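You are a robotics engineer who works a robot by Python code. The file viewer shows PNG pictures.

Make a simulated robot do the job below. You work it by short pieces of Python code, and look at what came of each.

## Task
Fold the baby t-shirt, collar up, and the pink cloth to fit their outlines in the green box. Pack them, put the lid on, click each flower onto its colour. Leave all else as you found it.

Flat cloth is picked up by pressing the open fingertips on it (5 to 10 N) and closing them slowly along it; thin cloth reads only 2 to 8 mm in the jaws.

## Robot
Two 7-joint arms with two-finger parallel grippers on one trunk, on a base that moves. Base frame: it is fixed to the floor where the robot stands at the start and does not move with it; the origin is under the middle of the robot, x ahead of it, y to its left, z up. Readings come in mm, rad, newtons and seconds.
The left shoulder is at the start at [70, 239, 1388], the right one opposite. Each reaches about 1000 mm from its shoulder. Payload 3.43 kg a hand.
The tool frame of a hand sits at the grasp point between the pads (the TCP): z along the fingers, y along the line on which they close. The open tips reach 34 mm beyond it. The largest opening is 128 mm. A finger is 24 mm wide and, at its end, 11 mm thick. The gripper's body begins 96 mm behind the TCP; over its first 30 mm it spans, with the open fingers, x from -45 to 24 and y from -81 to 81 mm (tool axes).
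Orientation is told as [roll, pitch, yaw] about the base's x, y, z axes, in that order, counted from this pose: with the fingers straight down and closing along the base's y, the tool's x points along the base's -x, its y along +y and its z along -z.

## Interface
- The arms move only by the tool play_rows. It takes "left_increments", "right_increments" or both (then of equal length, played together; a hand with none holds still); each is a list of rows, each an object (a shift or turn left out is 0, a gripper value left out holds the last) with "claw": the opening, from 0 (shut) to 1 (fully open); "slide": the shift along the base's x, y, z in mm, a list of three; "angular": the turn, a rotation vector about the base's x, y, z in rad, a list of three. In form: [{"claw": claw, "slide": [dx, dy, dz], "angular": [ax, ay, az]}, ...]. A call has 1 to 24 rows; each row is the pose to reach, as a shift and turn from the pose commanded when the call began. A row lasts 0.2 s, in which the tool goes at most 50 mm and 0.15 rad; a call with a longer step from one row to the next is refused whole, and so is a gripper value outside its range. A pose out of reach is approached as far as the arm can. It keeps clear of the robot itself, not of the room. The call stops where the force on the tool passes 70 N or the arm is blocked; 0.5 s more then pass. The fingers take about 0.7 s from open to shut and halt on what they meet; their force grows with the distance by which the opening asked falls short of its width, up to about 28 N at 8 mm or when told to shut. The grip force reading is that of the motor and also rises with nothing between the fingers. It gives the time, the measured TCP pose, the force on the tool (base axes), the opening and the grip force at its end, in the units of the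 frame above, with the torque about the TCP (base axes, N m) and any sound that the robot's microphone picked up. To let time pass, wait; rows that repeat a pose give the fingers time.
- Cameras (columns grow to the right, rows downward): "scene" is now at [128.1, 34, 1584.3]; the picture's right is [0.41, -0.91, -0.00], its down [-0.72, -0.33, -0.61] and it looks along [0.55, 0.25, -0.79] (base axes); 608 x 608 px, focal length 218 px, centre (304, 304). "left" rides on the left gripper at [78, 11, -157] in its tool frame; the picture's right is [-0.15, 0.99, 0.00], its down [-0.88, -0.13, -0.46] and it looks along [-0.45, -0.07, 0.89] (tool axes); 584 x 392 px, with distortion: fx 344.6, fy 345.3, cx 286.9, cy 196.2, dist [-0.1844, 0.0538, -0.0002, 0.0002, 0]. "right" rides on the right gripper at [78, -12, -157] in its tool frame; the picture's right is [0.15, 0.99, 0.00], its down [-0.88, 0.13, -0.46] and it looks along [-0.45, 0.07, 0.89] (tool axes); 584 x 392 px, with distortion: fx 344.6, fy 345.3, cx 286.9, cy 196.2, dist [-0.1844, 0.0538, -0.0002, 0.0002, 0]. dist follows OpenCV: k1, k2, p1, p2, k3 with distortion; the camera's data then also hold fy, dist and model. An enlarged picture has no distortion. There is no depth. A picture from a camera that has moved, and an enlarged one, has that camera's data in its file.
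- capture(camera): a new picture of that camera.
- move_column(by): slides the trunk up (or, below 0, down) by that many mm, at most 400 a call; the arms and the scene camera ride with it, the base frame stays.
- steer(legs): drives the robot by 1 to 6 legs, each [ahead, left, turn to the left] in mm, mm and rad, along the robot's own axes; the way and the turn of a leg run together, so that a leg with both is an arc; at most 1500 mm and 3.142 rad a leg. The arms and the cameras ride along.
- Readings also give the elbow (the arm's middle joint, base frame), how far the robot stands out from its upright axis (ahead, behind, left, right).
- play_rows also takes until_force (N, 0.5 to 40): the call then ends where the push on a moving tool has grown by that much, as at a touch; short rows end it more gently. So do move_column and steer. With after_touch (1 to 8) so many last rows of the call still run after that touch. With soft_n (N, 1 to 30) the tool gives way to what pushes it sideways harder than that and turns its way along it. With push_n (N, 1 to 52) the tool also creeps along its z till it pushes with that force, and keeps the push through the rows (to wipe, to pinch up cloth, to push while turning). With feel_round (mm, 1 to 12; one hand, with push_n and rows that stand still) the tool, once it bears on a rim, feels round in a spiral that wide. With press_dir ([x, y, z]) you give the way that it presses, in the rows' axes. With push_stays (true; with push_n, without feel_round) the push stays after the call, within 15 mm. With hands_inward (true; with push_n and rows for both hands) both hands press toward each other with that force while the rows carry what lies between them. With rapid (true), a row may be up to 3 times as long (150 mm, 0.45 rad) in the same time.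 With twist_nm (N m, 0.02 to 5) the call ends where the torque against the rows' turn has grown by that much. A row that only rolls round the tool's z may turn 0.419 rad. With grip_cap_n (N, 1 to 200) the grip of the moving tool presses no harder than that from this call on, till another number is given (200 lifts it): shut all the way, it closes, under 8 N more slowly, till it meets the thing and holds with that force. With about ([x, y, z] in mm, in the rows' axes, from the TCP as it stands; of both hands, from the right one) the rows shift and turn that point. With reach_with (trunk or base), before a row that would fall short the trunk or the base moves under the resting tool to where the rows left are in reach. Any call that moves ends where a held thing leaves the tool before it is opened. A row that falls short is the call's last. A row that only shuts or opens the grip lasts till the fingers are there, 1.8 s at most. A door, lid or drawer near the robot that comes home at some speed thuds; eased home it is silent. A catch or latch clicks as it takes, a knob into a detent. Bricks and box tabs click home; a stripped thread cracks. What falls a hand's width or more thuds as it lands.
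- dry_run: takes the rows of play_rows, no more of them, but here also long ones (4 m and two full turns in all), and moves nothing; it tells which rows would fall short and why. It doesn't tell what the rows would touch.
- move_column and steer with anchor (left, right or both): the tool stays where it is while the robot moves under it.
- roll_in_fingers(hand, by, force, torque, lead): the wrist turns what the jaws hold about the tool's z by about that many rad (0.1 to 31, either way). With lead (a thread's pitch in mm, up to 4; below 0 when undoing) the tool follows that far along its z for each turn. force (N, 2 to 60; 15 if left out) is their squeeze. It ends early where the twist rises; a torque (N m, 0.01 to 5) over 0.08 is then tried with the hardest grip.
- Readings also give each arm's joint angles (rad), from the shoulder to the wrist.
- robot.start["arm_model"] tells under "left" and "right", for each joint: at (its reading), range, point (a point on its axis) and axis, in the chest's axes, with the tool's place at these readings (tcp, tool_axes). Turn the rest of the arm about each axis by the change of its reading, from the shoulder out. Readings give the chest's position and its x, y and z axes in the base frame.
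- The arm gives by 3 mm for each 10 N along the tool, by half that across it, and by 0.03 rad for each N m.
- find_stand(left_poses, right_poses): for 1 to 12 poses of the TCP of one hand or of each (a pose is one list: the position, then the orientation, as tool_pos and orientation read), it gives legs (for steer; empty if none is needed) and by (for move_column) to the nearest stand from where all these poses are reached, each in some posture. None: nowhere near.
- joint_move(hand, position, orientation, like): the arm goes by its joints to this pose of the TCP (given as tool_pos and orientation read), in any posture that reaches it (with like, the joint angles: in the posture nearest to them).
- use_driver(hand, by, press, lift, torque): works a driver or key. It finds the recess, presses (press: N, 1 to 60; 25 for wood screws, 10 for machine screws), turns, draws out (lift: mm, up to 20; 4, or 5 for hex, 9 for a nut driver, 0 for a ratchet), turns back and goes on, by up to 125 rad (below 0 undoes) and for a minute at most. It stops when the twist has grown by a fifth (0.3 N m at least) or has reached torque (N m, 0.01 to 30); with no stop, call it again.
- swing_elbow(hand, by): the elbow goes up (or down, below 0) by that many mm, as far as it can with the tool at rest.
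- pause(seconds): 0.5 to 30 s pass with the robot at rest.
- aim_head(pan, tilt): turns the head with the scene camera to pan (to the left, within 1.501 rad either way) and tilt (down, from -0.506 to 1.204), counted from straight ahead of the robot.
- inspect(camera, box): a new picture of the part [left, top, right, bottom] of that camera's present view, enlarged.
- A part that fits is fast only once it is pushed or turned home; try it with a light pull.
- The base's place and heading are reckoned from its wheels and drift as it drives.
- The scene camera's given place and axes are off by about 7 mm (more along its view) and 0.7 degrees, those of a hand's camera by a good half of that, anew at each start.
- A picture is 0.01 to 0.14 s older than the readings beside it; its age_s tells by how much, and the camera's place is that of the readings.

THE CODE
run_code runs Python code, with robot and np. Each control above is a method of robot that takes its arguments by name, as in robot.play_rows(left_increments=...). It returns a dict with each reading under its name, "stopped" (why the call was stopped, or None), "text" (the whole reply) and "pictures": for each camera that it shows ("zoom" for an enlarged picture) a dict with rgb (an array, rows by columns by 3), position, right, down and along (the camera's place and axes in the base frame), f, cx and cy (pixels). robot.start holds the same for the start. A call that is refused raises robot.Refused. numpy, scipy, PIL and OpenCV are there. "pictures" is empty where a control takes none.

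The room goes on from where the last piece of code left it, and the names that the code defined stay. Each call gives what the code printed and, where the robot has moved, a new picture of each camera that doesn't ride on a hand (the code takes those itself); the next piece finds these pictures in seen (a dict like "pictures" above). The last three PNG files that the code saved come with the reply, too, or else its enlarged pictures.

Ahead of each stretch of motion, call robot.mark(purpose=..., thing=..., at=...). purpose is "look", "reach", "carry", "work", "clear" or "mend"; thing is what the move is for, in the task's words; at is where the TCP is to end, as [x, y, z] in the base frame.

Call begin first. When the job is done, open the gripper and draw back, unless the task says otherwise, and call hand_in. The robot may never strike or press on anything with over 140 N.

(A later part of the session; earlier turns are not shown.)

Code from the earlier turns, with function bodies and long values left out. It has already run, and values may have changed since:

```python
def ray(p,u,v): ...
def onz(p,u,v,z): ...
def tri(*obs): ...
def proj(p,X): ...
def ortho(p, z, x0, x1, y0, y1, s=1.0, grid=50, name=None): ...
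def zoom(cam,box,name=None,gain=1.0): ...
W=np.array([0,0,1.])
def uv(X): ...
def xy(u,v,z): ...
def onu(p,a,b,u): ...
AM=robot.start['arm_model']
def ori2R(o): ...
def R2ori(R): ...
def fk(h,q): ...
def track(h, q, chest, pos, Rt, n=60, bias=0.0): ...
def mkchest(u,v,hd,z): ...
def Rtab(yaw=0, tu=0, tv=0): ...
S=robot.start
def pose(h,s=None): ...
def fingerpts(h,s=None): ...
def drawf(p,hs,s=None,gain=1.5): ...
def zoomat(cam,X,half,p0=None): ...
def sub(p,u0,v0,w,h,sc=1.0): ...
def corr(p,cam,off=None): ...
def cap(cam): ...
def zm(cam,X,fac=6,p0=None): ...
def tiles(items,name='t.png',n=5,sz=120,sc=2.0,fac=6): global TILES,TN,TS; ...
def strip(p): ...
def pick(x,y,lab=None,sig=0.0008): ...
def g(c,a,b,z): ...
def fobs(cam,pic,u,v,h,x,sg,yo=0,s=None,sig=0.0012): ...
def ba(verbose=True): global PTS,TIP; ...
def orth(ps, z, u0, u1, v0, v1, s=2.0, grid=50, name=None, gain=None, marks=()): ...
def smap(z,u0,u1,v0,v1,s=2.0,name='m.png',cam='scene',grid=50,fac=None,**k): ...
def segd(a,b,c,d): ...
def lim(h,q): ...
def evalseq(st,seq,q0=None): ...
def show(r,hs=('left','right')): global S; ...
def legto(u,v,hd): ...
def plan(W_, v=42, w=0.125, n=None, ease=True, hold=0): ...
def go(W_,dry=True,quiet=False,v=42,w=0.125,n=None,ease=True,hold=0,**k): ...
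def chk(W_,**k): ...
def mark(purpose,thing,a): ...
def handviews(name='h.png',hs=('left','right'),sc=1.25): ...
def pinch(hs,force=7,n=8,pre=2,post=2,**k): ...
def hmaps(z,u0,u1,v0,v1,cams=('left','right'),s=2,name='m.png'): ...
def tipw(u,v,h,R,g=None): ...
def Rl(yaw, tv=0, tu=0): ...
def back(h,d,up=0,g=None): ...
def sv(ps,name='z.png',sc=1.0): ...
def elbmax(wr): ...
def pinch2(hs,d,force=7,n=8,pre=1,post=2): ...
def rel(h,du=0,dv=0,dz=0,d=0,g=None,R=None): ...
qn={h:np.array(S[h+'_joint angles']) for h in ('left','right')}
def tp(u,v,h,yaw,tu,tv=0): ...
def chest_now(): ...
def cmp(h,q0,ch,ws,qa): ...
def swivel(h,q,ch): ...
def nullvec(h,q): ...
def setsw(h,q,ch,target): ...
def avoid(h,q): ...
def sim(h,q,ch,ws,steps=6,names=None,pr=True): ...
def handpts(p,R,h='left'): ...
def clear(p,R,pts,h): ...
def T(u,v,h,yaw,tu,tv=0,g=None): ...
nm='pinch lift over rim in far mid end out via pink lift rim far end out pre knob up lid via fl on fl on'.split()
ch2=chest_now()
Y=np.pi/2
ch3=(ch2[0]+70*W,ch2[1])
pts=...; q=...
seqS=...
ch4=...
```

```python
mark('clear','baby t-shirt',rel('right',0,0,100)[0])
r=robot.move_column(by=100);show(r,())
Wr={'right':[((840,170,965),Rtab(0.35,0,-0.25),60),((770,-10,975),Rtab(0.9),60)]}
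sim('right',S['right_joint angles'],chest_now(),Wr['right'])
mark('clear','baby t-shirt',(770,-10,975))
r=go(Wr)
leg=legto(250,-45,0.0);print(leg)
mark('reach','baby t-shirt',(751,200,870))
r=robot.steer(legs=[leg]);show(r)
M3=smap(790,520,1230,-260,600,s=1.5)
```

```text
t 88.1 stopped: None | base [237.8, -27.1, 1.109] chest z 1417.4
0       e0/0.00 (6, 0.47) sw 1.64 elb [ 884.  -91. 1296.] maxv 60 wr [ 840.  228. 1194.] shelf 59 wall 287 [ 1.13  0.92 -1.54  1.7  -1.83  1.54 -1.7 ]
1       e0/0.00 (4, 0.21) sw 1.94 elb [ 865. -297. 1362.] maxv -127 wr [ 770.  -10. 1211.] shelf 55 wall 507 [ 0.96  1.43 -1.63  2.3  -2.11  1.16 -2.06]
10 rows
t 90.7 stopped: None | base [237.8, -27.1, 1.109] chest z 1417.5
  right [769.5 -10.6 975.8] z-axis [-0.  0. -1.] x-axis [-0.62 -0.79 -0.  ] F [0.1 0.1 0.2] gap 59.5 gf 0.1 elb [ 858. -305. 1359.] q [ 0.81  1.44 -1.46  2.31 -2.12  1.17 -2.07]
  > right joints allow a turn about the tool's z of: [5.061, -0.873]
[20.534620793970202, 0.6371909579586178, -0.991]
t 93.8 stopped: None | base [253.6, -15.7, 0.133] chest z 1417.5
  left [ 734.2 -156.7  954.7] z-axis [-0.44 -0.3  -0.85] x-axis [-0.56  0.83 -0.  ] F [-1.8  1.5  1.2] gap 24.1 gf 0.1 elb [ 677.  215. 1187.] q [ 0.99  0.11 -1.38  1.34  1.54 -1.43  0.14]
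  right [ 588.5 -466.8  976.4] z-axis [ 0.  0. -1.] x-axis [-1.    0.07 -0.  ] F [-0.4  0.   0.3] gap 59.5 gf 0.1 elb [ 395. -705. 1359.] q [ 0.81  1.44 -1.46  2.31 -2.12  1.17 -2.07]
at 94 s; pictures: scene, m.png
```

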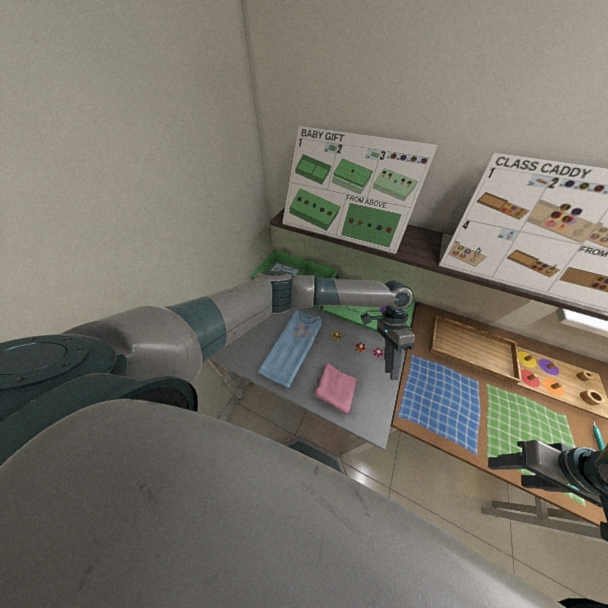

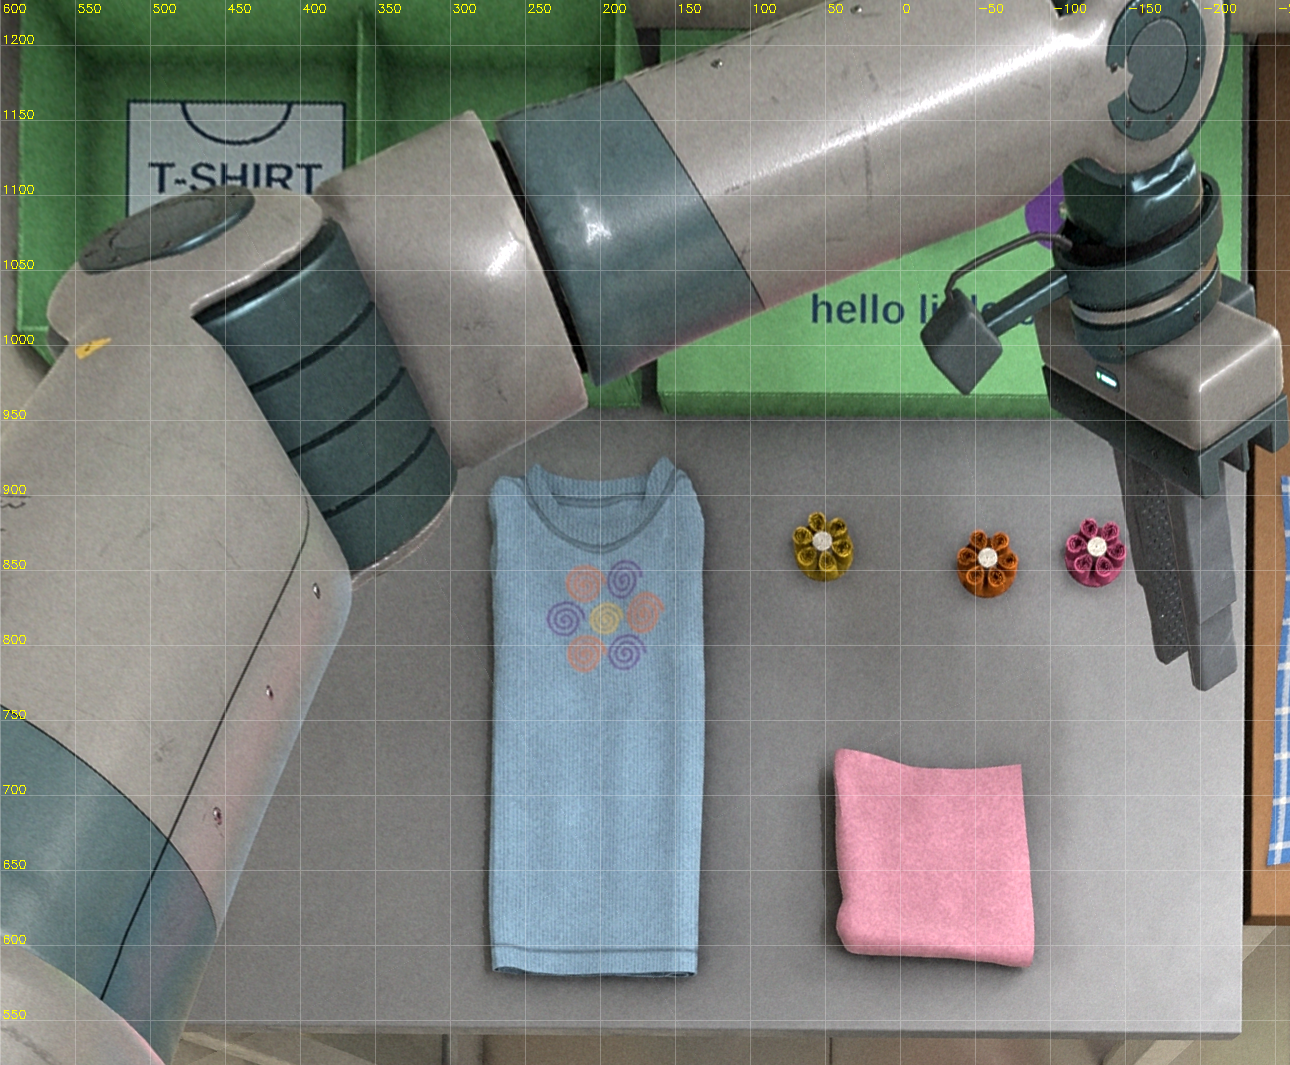

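```python
ch=chest_now();q0=np.array(S['left_joint angles'])
tgt=(746,203,880);Rt=Rtab(Y-0.005)
qq=track('left',[0.19,0.21,-0.21,1.74,0.25,-1.88,1.83],ch,xy(*tgt),Rt)[0];ql=setsw('left',qq,ch,0.45);print(ql)
for t in np.linspace(0,1,7):
    p,R,pts,_=fk('left',q0+(ql-q0)*t);print(uv(ch[1]@p+ch[0]).round(),(ch[1]@R)[:,2],uv(ch[1]@pts[3]+ch[0]).round())
mark('reach','baby t-shirt',tgt)
r=robot.joint_move(hand='left',position=xy(*tgt).tolist(),orientation=R2ori(Rt).tolist(),like=ql.tolist());show(r,('left',))
M4=smap(784,540,1230,-260,600,s=1.5)
hmaps(788,550,960,90,320,cams=('left',),name='m2.png');
```

```text
[ 0.23  0.31 -0.32  1.82  0.39 -1.93  1.95]
[ 731. -158.  957.] [-0.4  -0.35 -0.85] [ 677.  212. 1187.]
[ 737. -140.  950.] [-0.33 -0.37 -0.87] [ 648.  227. 1149.]
[ 750. -107.  939.] [-0.24 -0.38 -0.89] [ 614.  243. 1114.]
[765. -56. 925.] [-0.14 -0.35 -0.93] [ 576.  260. 1084.]
[775.  14. 908.] [-0.06 -0.28 -0.96] [ 533.  277. 1058.]
[770. 102. 891.] [-0.   -0.16 -0.99] [ 488.  295. 1039.]
[746. 203. 880.] [-0. -0. -1.] [ 439.  313. 1026.]
t 97.0 stopped: None | base [253.6, -15.7, 0.135] chest z 1417.4
  left [746.  203.7 880.2] z-axis [-0.  0. -1.] x-axis [-0. -1. -0.] F [ 0.2  0.2 -0.7] gap 24.1 gf 0.0 elb [ 436.  309. 1022.] q [ 0.23  0.29 -0.29  1.83  0.37 -1.95  1.93]
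at 97 s; pictures: scene, m.png, m2.png
```

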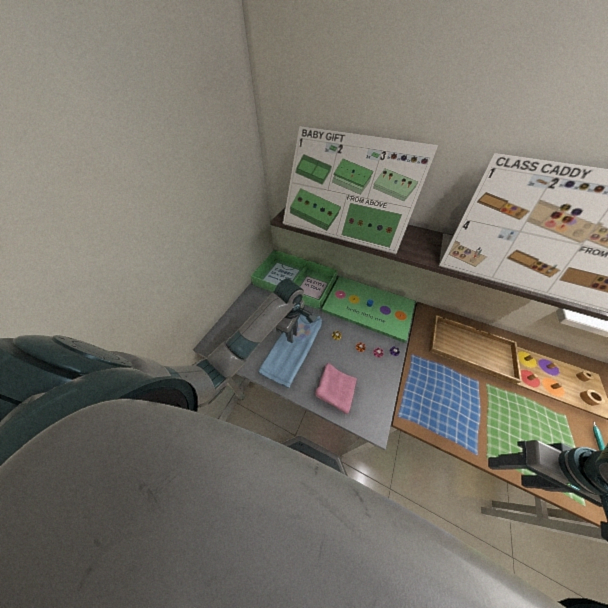

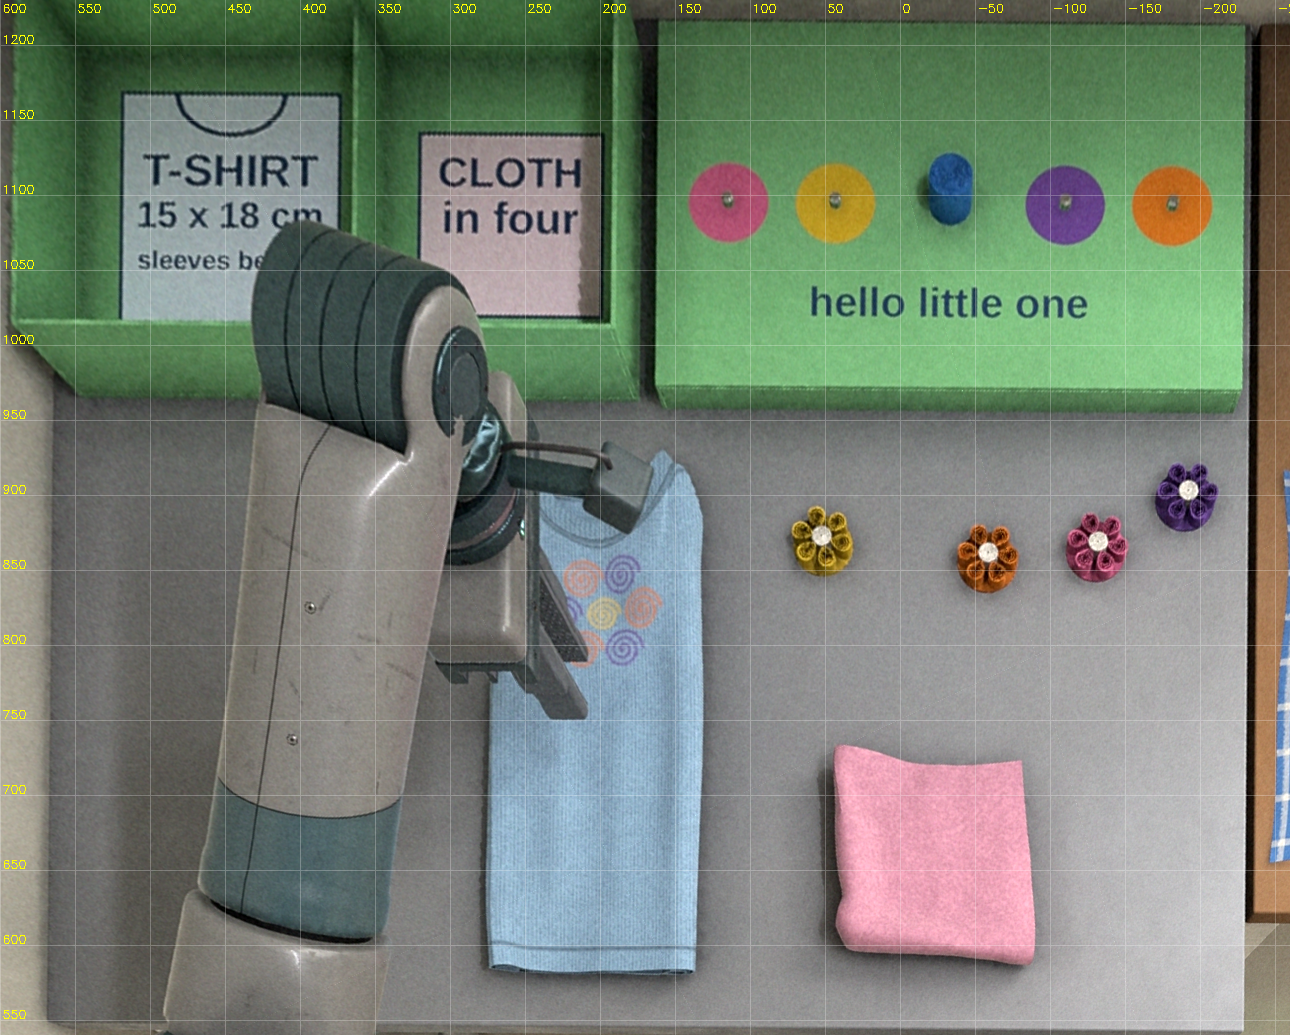

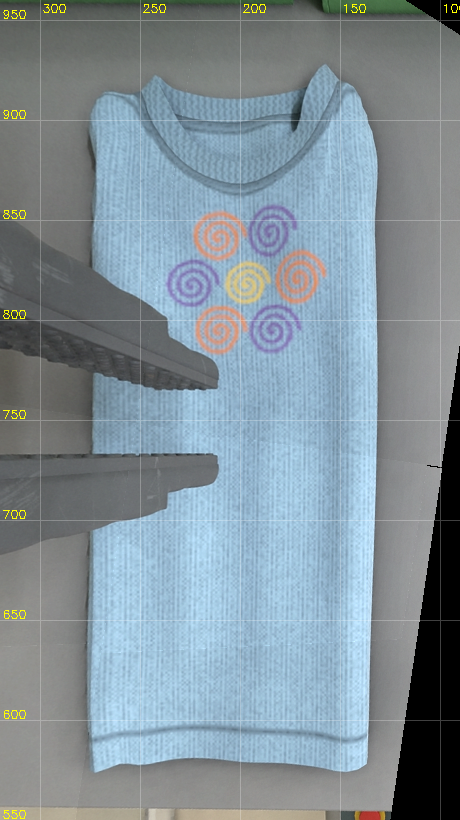

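```python
Rt=Rtab(Y-0.005,0.035)
mark('reach','baby t-shirt',(748,204,820))
r=go({'left':[T(749,204,45,Y-0.005,0.035,82),T(749,204,20,Y-0.005,0.035,82)]},v=20)
tq0=np.array(S['left_torque']);f0=np.array(S['left_ft_force'])
r=go({'left':[T(749,204,-2,Y-0.005,0.035,82)]},v=5,until_force=6,dry=False)
print('dF',uv(np.array(S['left_ft_force'])-f0),'dT',uv(np.array(S['left_torque'])-tq0))
H=handviews(hs=('left',),sc=2)
```

```text
5 rows
t 98.4 stopped: None | base [253.6, -15.7, 0.135] chest z 1417.4
  left [747.5 192.9 832.6] z-axis [ 0.03  0.31 -0.95] x-axis [ 0.   -0.95 -0.31] F [-0.2  0.4  0. ] gap 24.1 gf 0.0 elb [ 443.  284. 1018.] q [ 0.25  0.25 -0.53  1.7   0.03 -1.9   2.03]
  > left joints allow a turn about the tool's z of: [6.109, -1.396]
6 rows
t 100.1 stopped: stopped in row 6 (left hand): the force on the tool changed by as much as was asked; the commanded pose now lies on the row's line, as far along as the tool got | base [253.6, -15.7, 0.135] chest z 1417.4
  left [749.1 193.1 819.5] z-axis [ 0.03  0.31 -0.95] x-axis [ 0.   -0.95 -0.31] F [-0.6 -0.2  1.9] gap 24.1 gf 0.2 elb [ 443.  284. 1018.] q [ 0.25  0.25 -0.54  1.66  0.04 -1.87  2.04]
  > left joints allow a turn about the tool's z of: [6.109, -1.396]
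  > stopped in row 6 (left hand): the force on the tool changed by as much as was asked; the commanded pose now lies on the row's line, as far along as the tool got
dF [-0.48 -0.65  1.9 ] dT [ 0.08  0.04 -0.02]
at 100 s; pictures: scene, h.png
```

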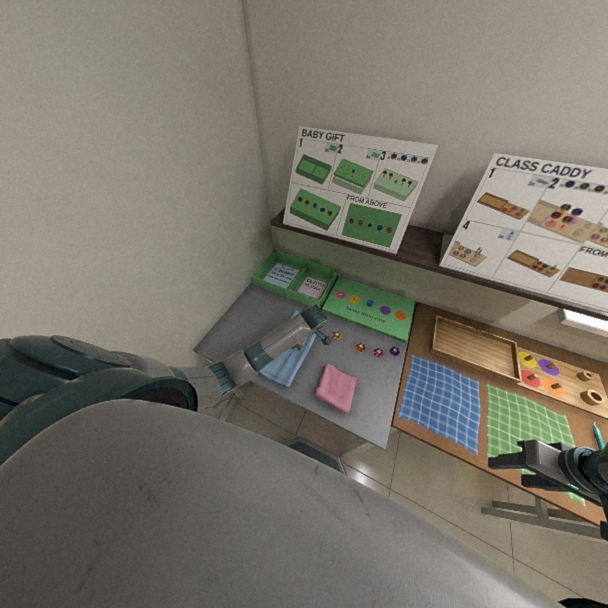

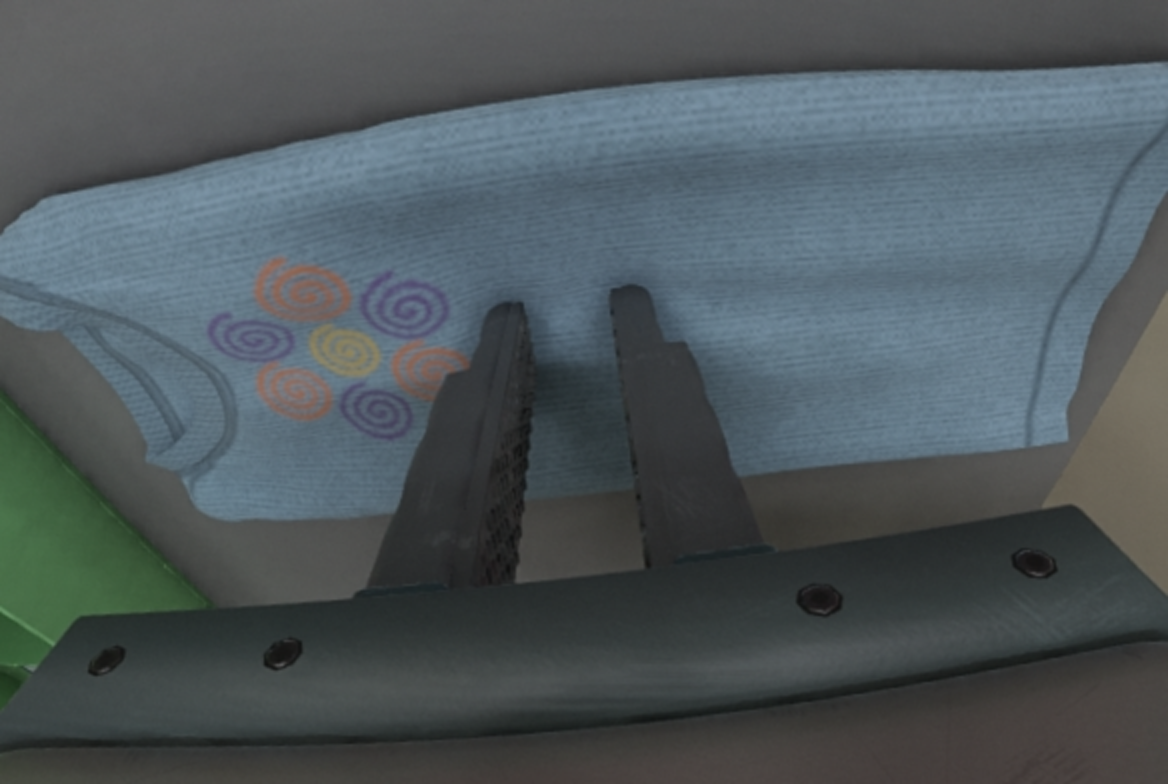

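```python
def T(u,v,h,yaw,tu,*,tv=0,g=None): return tipw(u,v,h,Rtab(yaw,tu,tv),g)
mark('mend','baby t-shirt',(748,204,836))
r=go({'left':[T(749,204,24,Y-0.005,0.035,tv=0.2),T(749,204,30,Y-0.005,0.035,g=82),T(749,204,18,Y-0.005,0.035,g=82)]},v=20)
tq0=np.array(S['left_torque']);f0=np.array(S['left_ft_force'])
mark('reach','baby t-shirt',(748,204,818))
r=go({'left':[T(749,204,-2,Y-0.005,0.035,g=82)]},v=5,until_force=7,dry=False)
print('dF',uv(np.array(S['left_ft_force'])-f0),'dT',uv(np.array(S['left_torque'])-tq0))
H=handviews(hs=('left',),sc=2)
```

```text
5 rows
t 101.6 stopped: None | base [253.6, -15.7, 0.135] chest z 1417.6
  left [746.4 203.4 831.8] z-axis [ 0.04  0.   -1.  ] x-axis [ 0. -1. -0.] F [-0.4 -0.3 -0.2] gap 81.5 gf 0.0 elb [ 417.  309. 1017.] q [ 0.18  0.29 -0.32  1.75  0.33 -1.78  1.92]
  > left joints allow a turn about the tool's z of: [5.76, -1.571]
5 rows
t 103.2 stopped: stopped in row 5 (left hand): the force on the tool changed by as much as was asked; the commanded pose now lies on the row's line, as far along as the tool got | base [253.6, -15.7, 0.135] chest z 1417.4
  left [748.1 204.  819.2] z-axis [ 0.04 -0.   -1.  ] x-axis [-0.01 -1.    0.  ] F [-0.5  0.6  2.3] gap 81.5 gf 0.0 elb [ 416.  307. 1016.] q [ 0.17  0.29 -0.32  1.71  0.33 -1.74  1.9 ]
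  > left joints allow a turn about the tool's z of: [5.76, -1.571]
  > stopped in row 5 (left hand): the force on the tool changed by as much as was asked; the commanded pose now lies on the row's line, as far along as the tool got
dF [-0.1   0.82  2.5 ] dT [-0.18  0.14 -0.01]
at 103 s; pictures: scene, h.png
```

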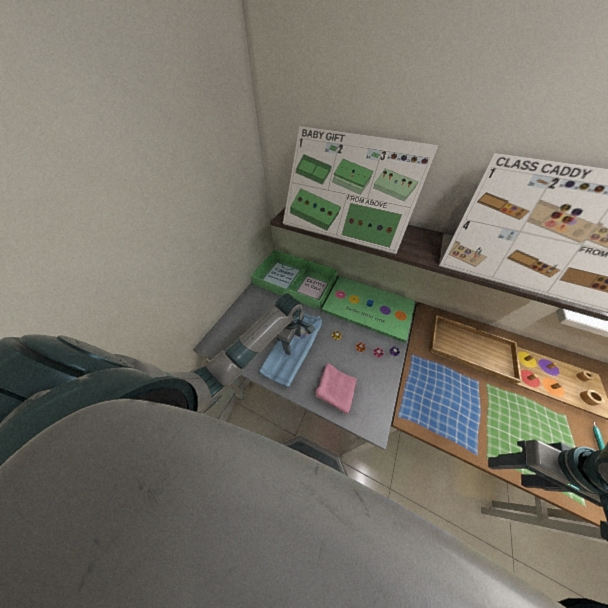

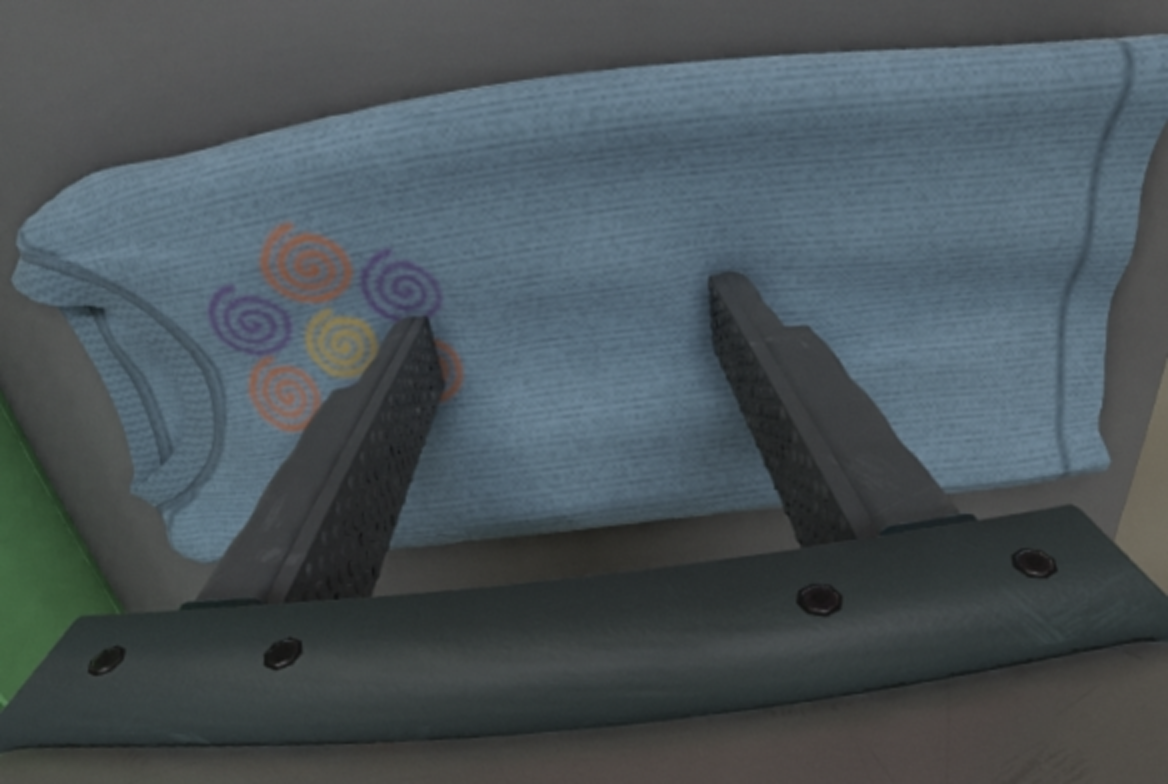

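```python
mark('work','baby t-shirt',(748,204,818))
r=pinch(('left',),force=9,n=7,pre=2,post=1)
H=handviews(hs=('left',),sc=2)
hmaps(788,550,960,90,320,cams=('left','scene'),name='m2.png');
```

```text
t 112.2 stopped: None | base [253.6, -15.7, 0.135] chest z 1417.6
  left [748.6 204.3 818.7] z-axis [ 0.04 -0.01 -1.  ] x-axis [-0. -1.  0.] F [ 1.  -0.   8.8] gap 7.7 gf 13.9 elb [ 416.  306. 1016.] q [ 0.17  0.29 -0.31  1.71  0.33 -1.74  1.9 ]
  > left joints allow a turn about the tool's z of: [5.76, -1.571]
at 112 s; pictures: scene, h.png, m2.png
```

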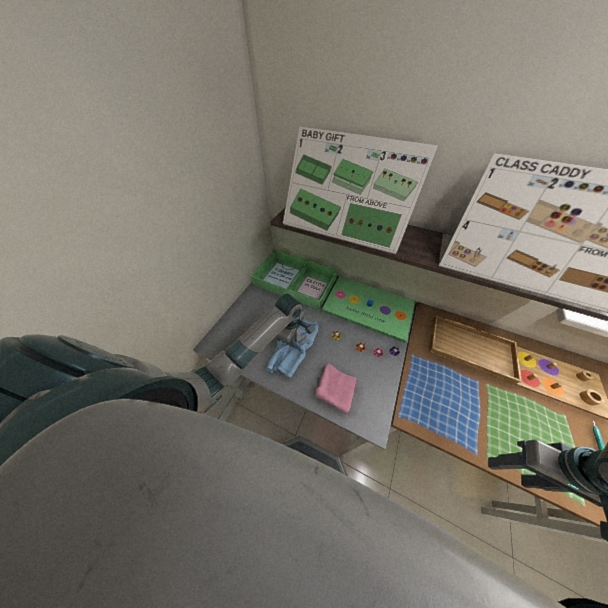

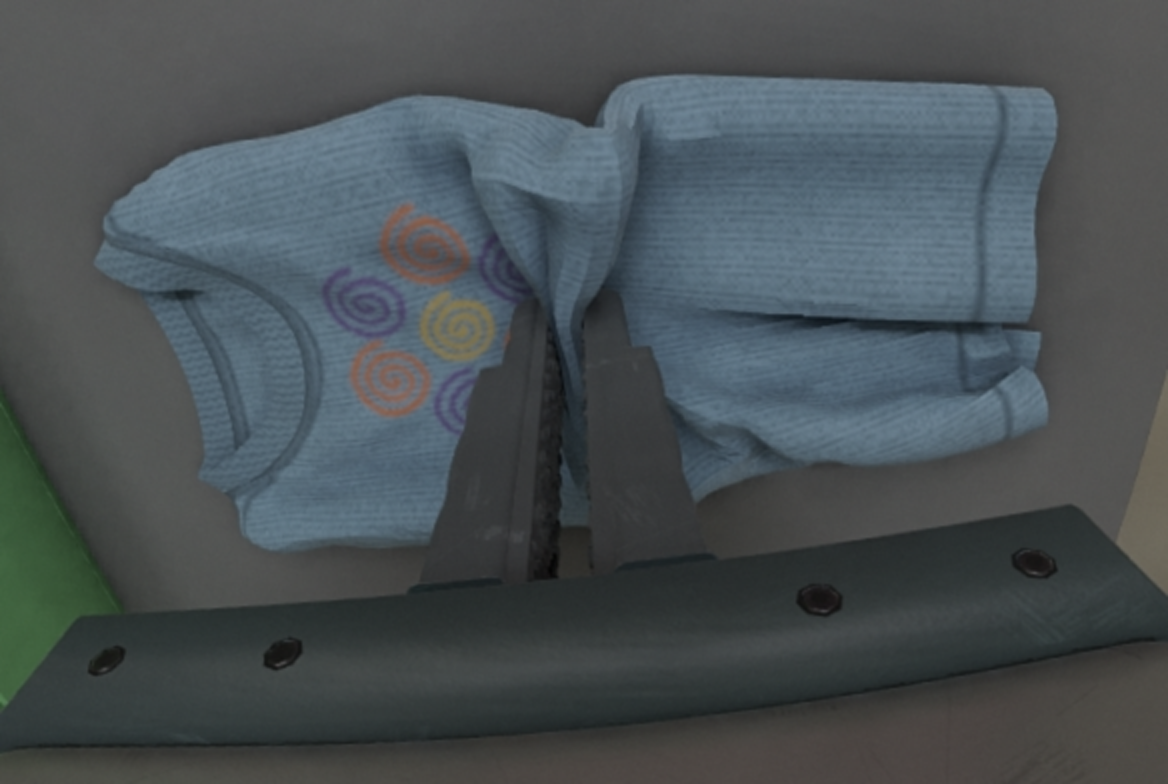

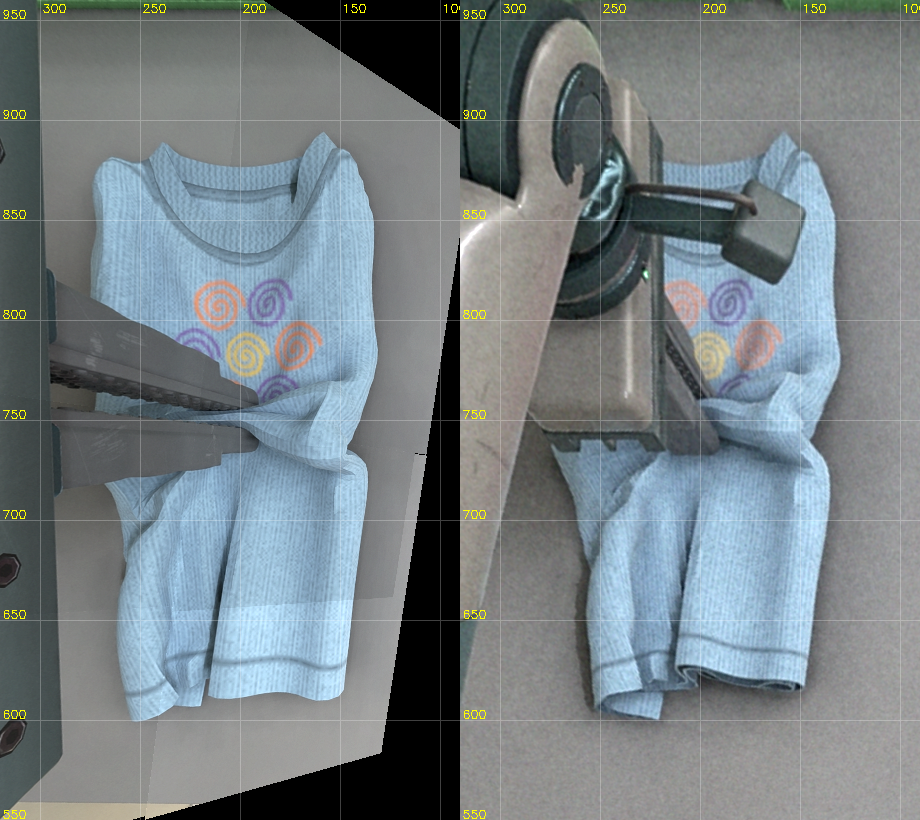

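```python
sv([zm('scene',xy(690,204,795),7)],'z0.png',1.2)
Wl={'left':[T(750,204,50,Y-0.005,0.03),T(756,204,110,Y-0.005,0.1),T(765,204,158,Y-0.005,0.15)]}
sim('left',S['left_joint angles'],chest_now(),Wl['left'])
mark('work','baby t-shirt',Wl['left'][-1][0])
r=go(Wl,v=18)
H=handviews(hs=('left',),sc=2)
sv([zm('scene',xy(765,204,860),5)],'z.png',1.3)
```

```text
0       e0/0.00 (6, 0.2) sw 0.60 elb [ 441.  347. 1039.] maxv 347 wr [ 742.  204. 1100.] shelf 203 wall 171 [ 0.25  0.4  -0.44  1.79  0.47 -1.81  2.05]
1       e0/0.00 (6, 0.24) sw 0.87 elb [ 475.  417. 1092.] maxv 417 wr [ 729.  204. 1159.] shelf 192 wall 101 [ 0.4   0.6  -0.66  1.95  0.67 -1.77  2.32]
2       e0/0.00 (6, 0.27) sw 1.02 elb [ 506.  453. 1138.] maxv 453 wr [ 725.  204. 1205.] shelf 185 wall 65 [ 0.54  0.7  -0.8   2.04  0.78 -1.74  2.47]
10 rows
t 114.7 stopped: None | base [253.6, -15.7, 0.135] chest z 1417.8
  left [758.8 203.9 966.7] z-axis [ 0.14  0.01 -0.99] x-axis [-0.   -1.   -0.01] F [-0.4  0.5 -1.7] gap 7.3 gf 12.8 elb [ 460.  349. 1045.] q [ 0.3   0.39 -0.36  2.05  0.47 -2.02  2.09]
  > left joints allow a turn about the tool's z of: [5.934, -0.873]
at 115 s; pictures: scene, z0.png, h.png, z.png
```

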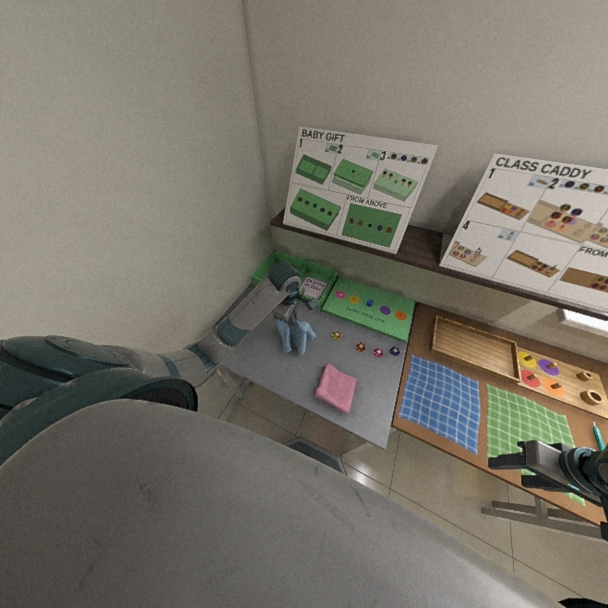

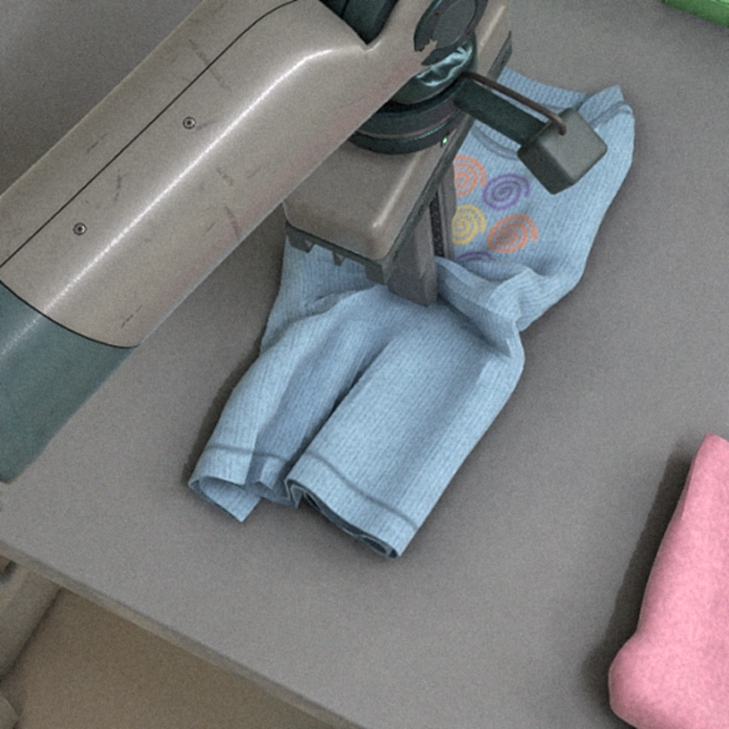

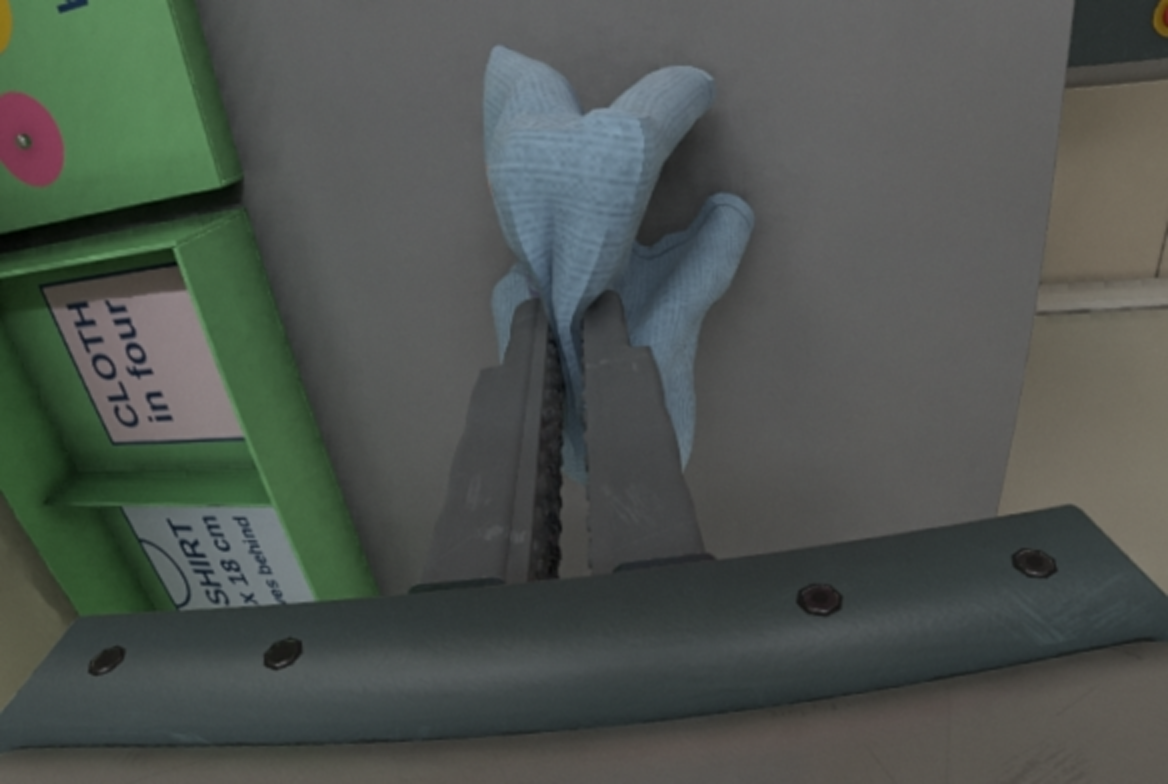

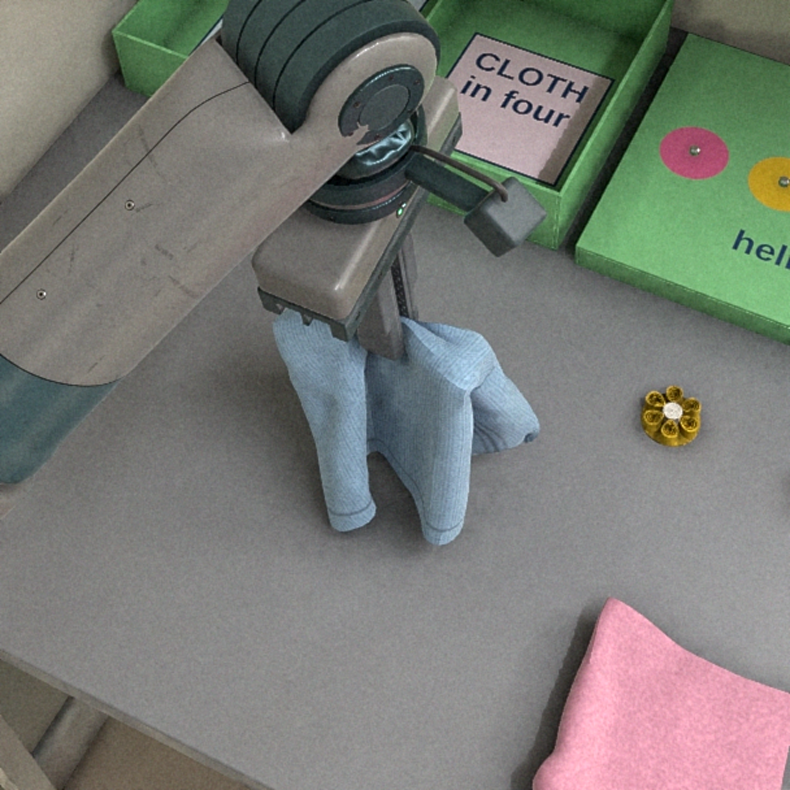

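```python
a=zm('left',xy(760,170,880),2.2);b=zm('scene',xy(750,195,860),9)
sv([a,b],'z.png',1.0)
k=608/a['rgb'].shape[0]
hp=H[0];sp=zm('scene',xy(765,204,860),5);ks=790/608
for nm_,(x1,y1),(x2,y2) in [('wingR',(710,75),(440,543)),('wingL',(745,205),(350,528)),('collarR',(497,47),(538,435)),('foldR',(640,122),(470,390))]:
    X,e=tri((hp,x1/2,y1/2),(sp,x2/ks,y2/ks));print(nm_,uv(X),e)
```

```text
wingR [712.45 146.27 803.95] [2.2, 2.2]
wingL [701.1  205.07 794.01] [0.6, 0.6]
collarR [798.95 120.58 818.29] [0.3, 0.3]
foldR [736.32 142.84 953.23] [1.5, 1.5]
at 116 s; pictures: z.png
```

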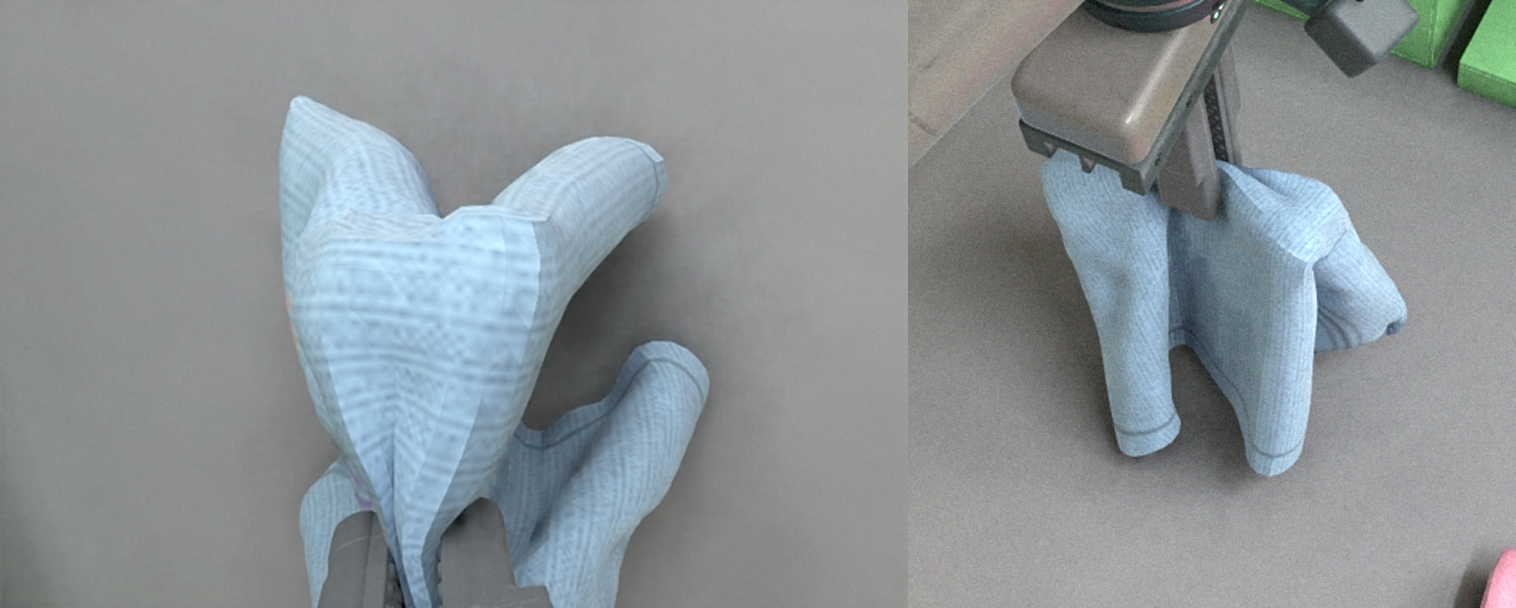

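```python
def avoid(h,q):
    rg=np.array(AM[h]['range'])
    def cost(q): return (np.clip(0.1-np.minimum(q-rg[:,0],rg[:,1]-q),0,None)**2).sum()
    if cost(q)==0:return q
    n=nullvec(h,q);g_=(cost(q+1e-3*n)-cost(q-1e-3*n))/2e-3
    return q-n*np.clip(g_*4,-0.08,0.08)
LEAN=0.40
def TL(u,v,h,tu,g=None,lean=0): return tipw(u,v,h,Rtab(Y,tu,lean),g)
def TR(u,v,h,tu,g=None,lean=None): return tipw(u,v,h,Rtab(Y,tu,LEAN if lean is None else lean),g)
prof=[(900,330,205,0.7),(985,446,218,1.0),(1080,446,180,1.1),(1160,446,145,1.05),(1090,446,80,0.75),(1025,446,20,0.4),(995,446,100,0.4)]
pn='over rim in far mid end out'.split()
for st in [(290,20,0.4,1300),(295,10,0.35,1260),(285,0,0.3,1230)]:
    ch=mkchest(*st);print(st)
    for h,F,d,q0,sw in (('left',TL,48,[0.2,0.3,-0.3,2.0,0.4,-1.2,1.9],0.2),('right',TR,-48,[0.7,0.2,-1.0,1.6,0.5,-1.2,-0.5],0.8)):
        ws=[F(u_,v_+d,h_,t) for u_,v_,h_,t in prof]
        q=track(h,q0,ch,xy(*ws[0][0]),ws[0][1])[0];q=setsw(h,q,ch,sw)
        sim(h,q,ch,ws,names=[h[0]+' '+x for x in pn])
```

```text
(290, 20, 0.4, 1300)
l over  e0/0.00 (6, 0.27) sw 0.20 elb [485. 379. 955.] maxv 379 wr [ 726.  378. 1191.] shelf 127 wall 139 [ 0.56  0.06 -0.28  1.93  0.28 -1.74  1.6 ]
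l rim   e0/0.00 (2, 0.55) sw 0.20 elb [478. 422. 968.] maxv 422 wr [ 758.  494. 1144.] shelf 86 wall 24 [ 0.59  0.15 -0.13  1.64  0.44 -1.23  1.38]
l in    e0/0.00 (2, 0.47) sw 0.16 elb [526. 403. 995.] maxv 418 wr [ 839.  494. 1082.] shelf 34 wall 24 [ 0.7   0.06 -0.16  1.24  0.47 -0.87  1.24]
l far   e0/0.00 (2, 0.38) sw 0.15 elb [ 603.  397. 1082.] maxv 402 wr [ 926.  494. 1059.] shelf 28 wall 24 [ 0.96 -0.02 -0.18  0.64  0.57 -0.61  1.07]
l mid   e0/0.00 (2, 0.42) sw 0.20 elb [ 580.  404. 1054.] maxv 404 wr [ 906.  494. 1058.] shelf 43 wall 24 [ 0.88  0.02 -0.23  0.81  0.4  -0.95  1.27]
l end   e0/0.00 (2, 0.42) sw 0.26 elb [ 594.  406. 1075.] maxv 407 wr [ 920.  494. 1049.] shelf 54 wall 24 [ 0.94  0.02 -0.29  0.66  0.34 -1.2   1.31]
l out   e0/0.00 (2, 0.48) sw 0.27 elb [ 568.  424. 1051.] maxv 424 wr [ 890.  494. 1129.] shelf 44 wall 24 [ 0.87  0.08 -0.28  1.06  0.35 -1.5   1.39]
r over  e0/0.00 (6, 0.32) sw 0.80 elb [ 765. -123. 1020.] maxv -123 wr [ 740.  177. 1175.] shelf 114 wall 310 [ 0.8   0.24 -0.99  1.99  0.22 -1.69 -0.22]
r rim   e0/0.00 (2, 0.46) sw 0.87 elb [ 766.  -36. 1053.] maxv -36 wr [ 776.  293. 1132.] shelf 69 wall 194 [ 0.92  0.06 -1.12  1.54 -0.06 -1.38 -0.23]
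r in    e0/0.00 (2, 0.46) sw 0.93 elb [ 772.  -34. 1063.] maxv -34 wr [ 858.  293. 1073.] shelf 34 wall 194 [ 0.95  0.06 -1.14  1.22 -0.14 -1.06 -0.19]
r far   e0/0.00 (2, 0.39) sw 0.97 elb [ 776.    3. 1095.] maxv 3 wr [ 944.  293. 1049.] shelf 27 wall 194 [ 1.03 -0.01 -1.12  0.8  -0.05 -0.75 -0.22]
r mid   e0/0.00 (2, 0.4) sw 0.90 elb [ 768.   -7. 1075.] maxv 0 wr [ 920.  293. 1042.] shelf 41 wall 194 [ 0.98 -0.   -1.08  0.91  0.24 -0.9  -0.34]
r end   e0/0.00 (2, 0.37) sw 0.82 elb [ 758.    3. 1069.] maxv 3 wr [ 928.  293. 1029.] shelf 59 wall 194 [ 0.96 -0.03 -1.01  0.83  0.57 -0.99 -0.49]
r out   e0/0.00 (2, 0.43) sw 0.83 elb [ 775.  -20. 1076.] maxv -3 wr [ 898.  293. 1109.] shelf 43 wall 194 [ 0.98  0.03 -1.    1.14  0.56 -1.23 -0.36]
(295, 10, 0.35, 1260)
l over  e0/0.00 (6, 0.15) sw 0.20 elb [515. 382. 928.] maxv 382 wr [ 726.  378. 1191.] shelf 127 wall 136 [ 0.6   0.1  -0.21  2.01  0.31 -1.86  1.61]
l rim   e0/0.00 (2, 0.59) sw 0.18 elb [501. 422. 936.] maxv 422 wr [ 758.  494. 1144.] shelf 86 wall 24 [ 0.61  0.19 -0.05  1.73  0.46 -1.35  1.39]
l in    e0/0.00 (2, 0.51) sw 0.14 elb [541. 400. 955.] maxv 417 wr [ 839.  494. 1082.] shelf 34 wall 24 [ 0.7   0.11 -0.08  1.36  0.46 -0.99  1.26]
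l far   e0/0.00 (2, 0.44) sw 0.12 elb [ 605.  393. 1023.] maxv 399 wr [ 926.  494. 1059.] shelf 28 wall 24 [ 0.91  0.04 -0.11  0.87  0.48 -0.78  1.16]
l mid   e0/0.00 (2, 0.48) sw 0.17 elb [ 586.  401. 1002.] maxv 401 wr [ 906.  494. 1058.] shelf 43 wall 24 [ 0.84  0.08 -0.15  0.99  0.37 -1.11  1.28]
l end   e0/0.00 (2, 0.49) sw 0.23 elb [ 595.  406. 1017.] maxv 406 wr [ 920.  494. 1049.] shelf 54 wall 24 [ 0.89  0.09 -0.21  0.89  0.32 -1.37  1.33]
l out   e0/0.00 (6, 0.38) sw 0.23 elb [ 582.  421. 1010.] maxv 421 wr [ 890.  494. 1129.] shelf 44 wall 24 [ 0.86  0.13 -0.19  1.19  0.34 -1.63  1.38]
r over  e0/0.00 (6, 0.26) sw 0.80 elb [ 774. -113. 1005.] maxv -113 wr [ 740.  177. 1175.] shelf 114 wall 310 [ 0.89  0.16 -1.    1.97  0.27 -1.75 -0.22]
r rim   e0/0.00 (2, 0.39) sw 0.90 elb [ 772.  -33. 1042.] maxv -33 wr [ 776.  293. 1132.] shelf 69 wall 194 [ 1.   -0.02 -1.14  1.51 -0.   -1.41 -0.24]
r in    e0/0.00 (2, 0.39) sw 0.95 elb [ 777.  -34. 1048.] maxv -34 wr [ 858.  293. 1073.] shelf 34 wall 194 [ 1.02 -0.01 -1.17  1.21 -0.08 -1.09 -0.22]
r far   e0/0.00 (2, 0.32) sw 0.98 elb [ 777.    1. 1080.] maxv 1 wr [ 944.  293. 1049.] shelf 27 wall 194 [ 1.1  -0.09 -1.14  0.78  0.01 -0.78 -0.26]
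r mid   e0/0.00 (2, 0.33) sw 0.90 elb [ 769.   -9. 1057.] maxv -2 wr [ 920.  293. 1042.] shelf 41 wall 194 [ 1.03 -0.07 -1.09  0.9   0.28 -0.94 -0.37]
r end   e0/0.00 (2, 0.3) sw 0.81 elb [ 759.    1. 1050.] maxv 1 wr [ 928.  293. 1029.] shelf 59 wall 194 [ 1.01 -0.11 -1.01  0.83  0.58 -1.05 -0.5 ]
r out   e0/0.00 (2, 0.35) sw 0.81 elb [ 775.  -18. 1059.] maxv -4 wr [ 898.  293. 1109.] shelf 43 wall 194 [ 1.03 -0.05 -1.    1.11  0.58 -1.28 -0.38]
(285, 0, 0.3, 1230)
l over  e0/0.00 (6, 0.1) sw 0.25 elb [529. 397. 917.] maxv 397 wr [ 726.  378. 1191.] shelf 127 wall 121 [ 0.66  0.17 -0.18  2.02  0.38 -1.91  1.67]
l rim   e0/0.00 (6, 0.62) sw 0.22 elb [510. 433. 922.] maxv 433 wr [ 758.  494. 1144.] shelf 86 wall 24 [ 0.65  0.26 -0.03  1.74  0.49 -1.39  1.43]
l in    e0/0.00 (2, 0.58) sw 0.18 elb [547. 407. 937.] maxv 428 wr [ 839.  494. 1082.] shelf 34 wall 24 [ 0.72  0.17 -0.06  1.39  0.48 -1.04  1.3 ]
l far   e0/0.00 (2, 0.51) sw 0.15 elb [ 608.  395. 1000.] maxv 405 wr [ 926.  494. 1059.] shelf 28 wall 24 [ 0.92  0.11 -0.1   0.92  0.49 -0.84  1.2 ]
l mid   e0/0.00 (2, 0.55) sw 0.21 elb [589. 405. 981.] maxv 405 wr [ 906.  494. 1058.] shelf 43 wall 24 [ 0.87  0.15 -0.14  1.04  0.4  -1.17  1.31]
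l end   e0/0.00 (2, 0.56) sw 0.27 elb [597. 410. 995.] maxv 410 wr [ 920.  494. 1049.] shelf 54 wall 24 [ 0.9   0.16 -0.2   0.94  0.36 -1.43  1.35]
l out   e0/0.00 (6, 0.33) sw 0.27 elb [587. 426. 994.] maxv 426 wr [ 890.  494. 1129.] shelf 44 wall 24 [ 0.9   0.2  -0.18  1.21  0.38 -1.68  1.41]
r over  e0/0.00 (6, 0.26) sw 0.80 elb [ 766. -110.  999.] maxv -110 wr [ 740.  177. 1175.] shelf 114 wall 310 [ 0.96  0.08 -1.    1.89  0.31 -1.75 -0.25]
r rim   e0/0.00 (2, 0.31) sw 0.91 elb [ 759.  -32. 1039.] maxv -32 wr [ 776.  293. 1132.] shelf 69 wall 194 [ 1.07 -0.09 -1.14  1.42  0.04 -1.39 -0.27]
r in    e0/0.00 (2, 0.31) sw 0.96 elb [ 761.  -30. 1045.] maxv -30 wr [ 858.  293. 1073.] shelf 34 wall 194 [ 1.08 -0.1  -1.17  1.11 -0.04 -1.06 -0.26]
r far   e0/0.00 (2, 0.19) sw 0.98 elb [ 753.   17. 1084.] maxv 17 wr [ 944.  293. 1049.] shelf 27 wall 194 [ 1.17 -0.21 -1.14  0.61  0.07 -0.71 -0.33]
r mid   e0/0.00 (2, 0.22) sw 0.88 elb [ 749.    2. 1057.] maxv 12 wr [ 920.  293. 1042.] shelf 41 wall 194 [ 1.1  -0.18 -1.08  0.76  0.33 -0.91 -0.44]
r end   e0/0.00 (2, 0.18) sw 0.77 elb [ 739.   14. 1052.] maxv 14 wr [ 928.  293. 1029.] shelf 59 wall 194 [ 1.08 -0.22 -0.97  0.68  0.61 -1.03 -0.58]
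r out   e0/0.00 (2, 0.25) sw 0.79 elb [ 756.  -10. 1057.] maxv 7 wr [ 898.  293. 1109.] shelf 43 wall 194 [ 1.1  -0.15 -0.97  0.99  0.59 -1.27 -0.44]
at 116 s; pictures: none, as the robot has not moved
```

```python
leg=legto(290,15,0.38);print(leg)
mark('mend','baby t-shirt',uv(pose('left')[0]))
r=robot.steer(legs=[leg],anchor='left');show(r)
M5=smap(783,540,1230,-260,600,s=1.5)
H=handviews(hs=('left','right'),sc=1.25)
```

```text
[51.42795620995168, 51.652104258434726, 0.363]
t 119.6 stopped: None | base [286.6, 46.6, 0.494] chest z 1417.8
  left [760.2 199.8 967. ] z-axis [ 0.14 -0.   -0.99] x-axis [-0.01 -1.    0.  ] F [-0.4  0.7 -1.2] gap 7.3 gf 12.9 elb [ 463.  352. 1047.] q [ 0.47  0.09 -0.77  1.89  0.37 -2.01  2.09]
  right [ 753.3 -263.2  976.1] z-axis [ 0.  0. -1.] x-axis [-0.96 -0.28 -0.  ] F [-0.4 -0.5  0.6] gap 59.5 gf 0.1 elb [ 654. -553. 1359.] q [ 0.81  1.44 -1.46  2.31 -2.12  1.17 -2.07]
at 121 s; pictures: scene, m.png, h.png
```

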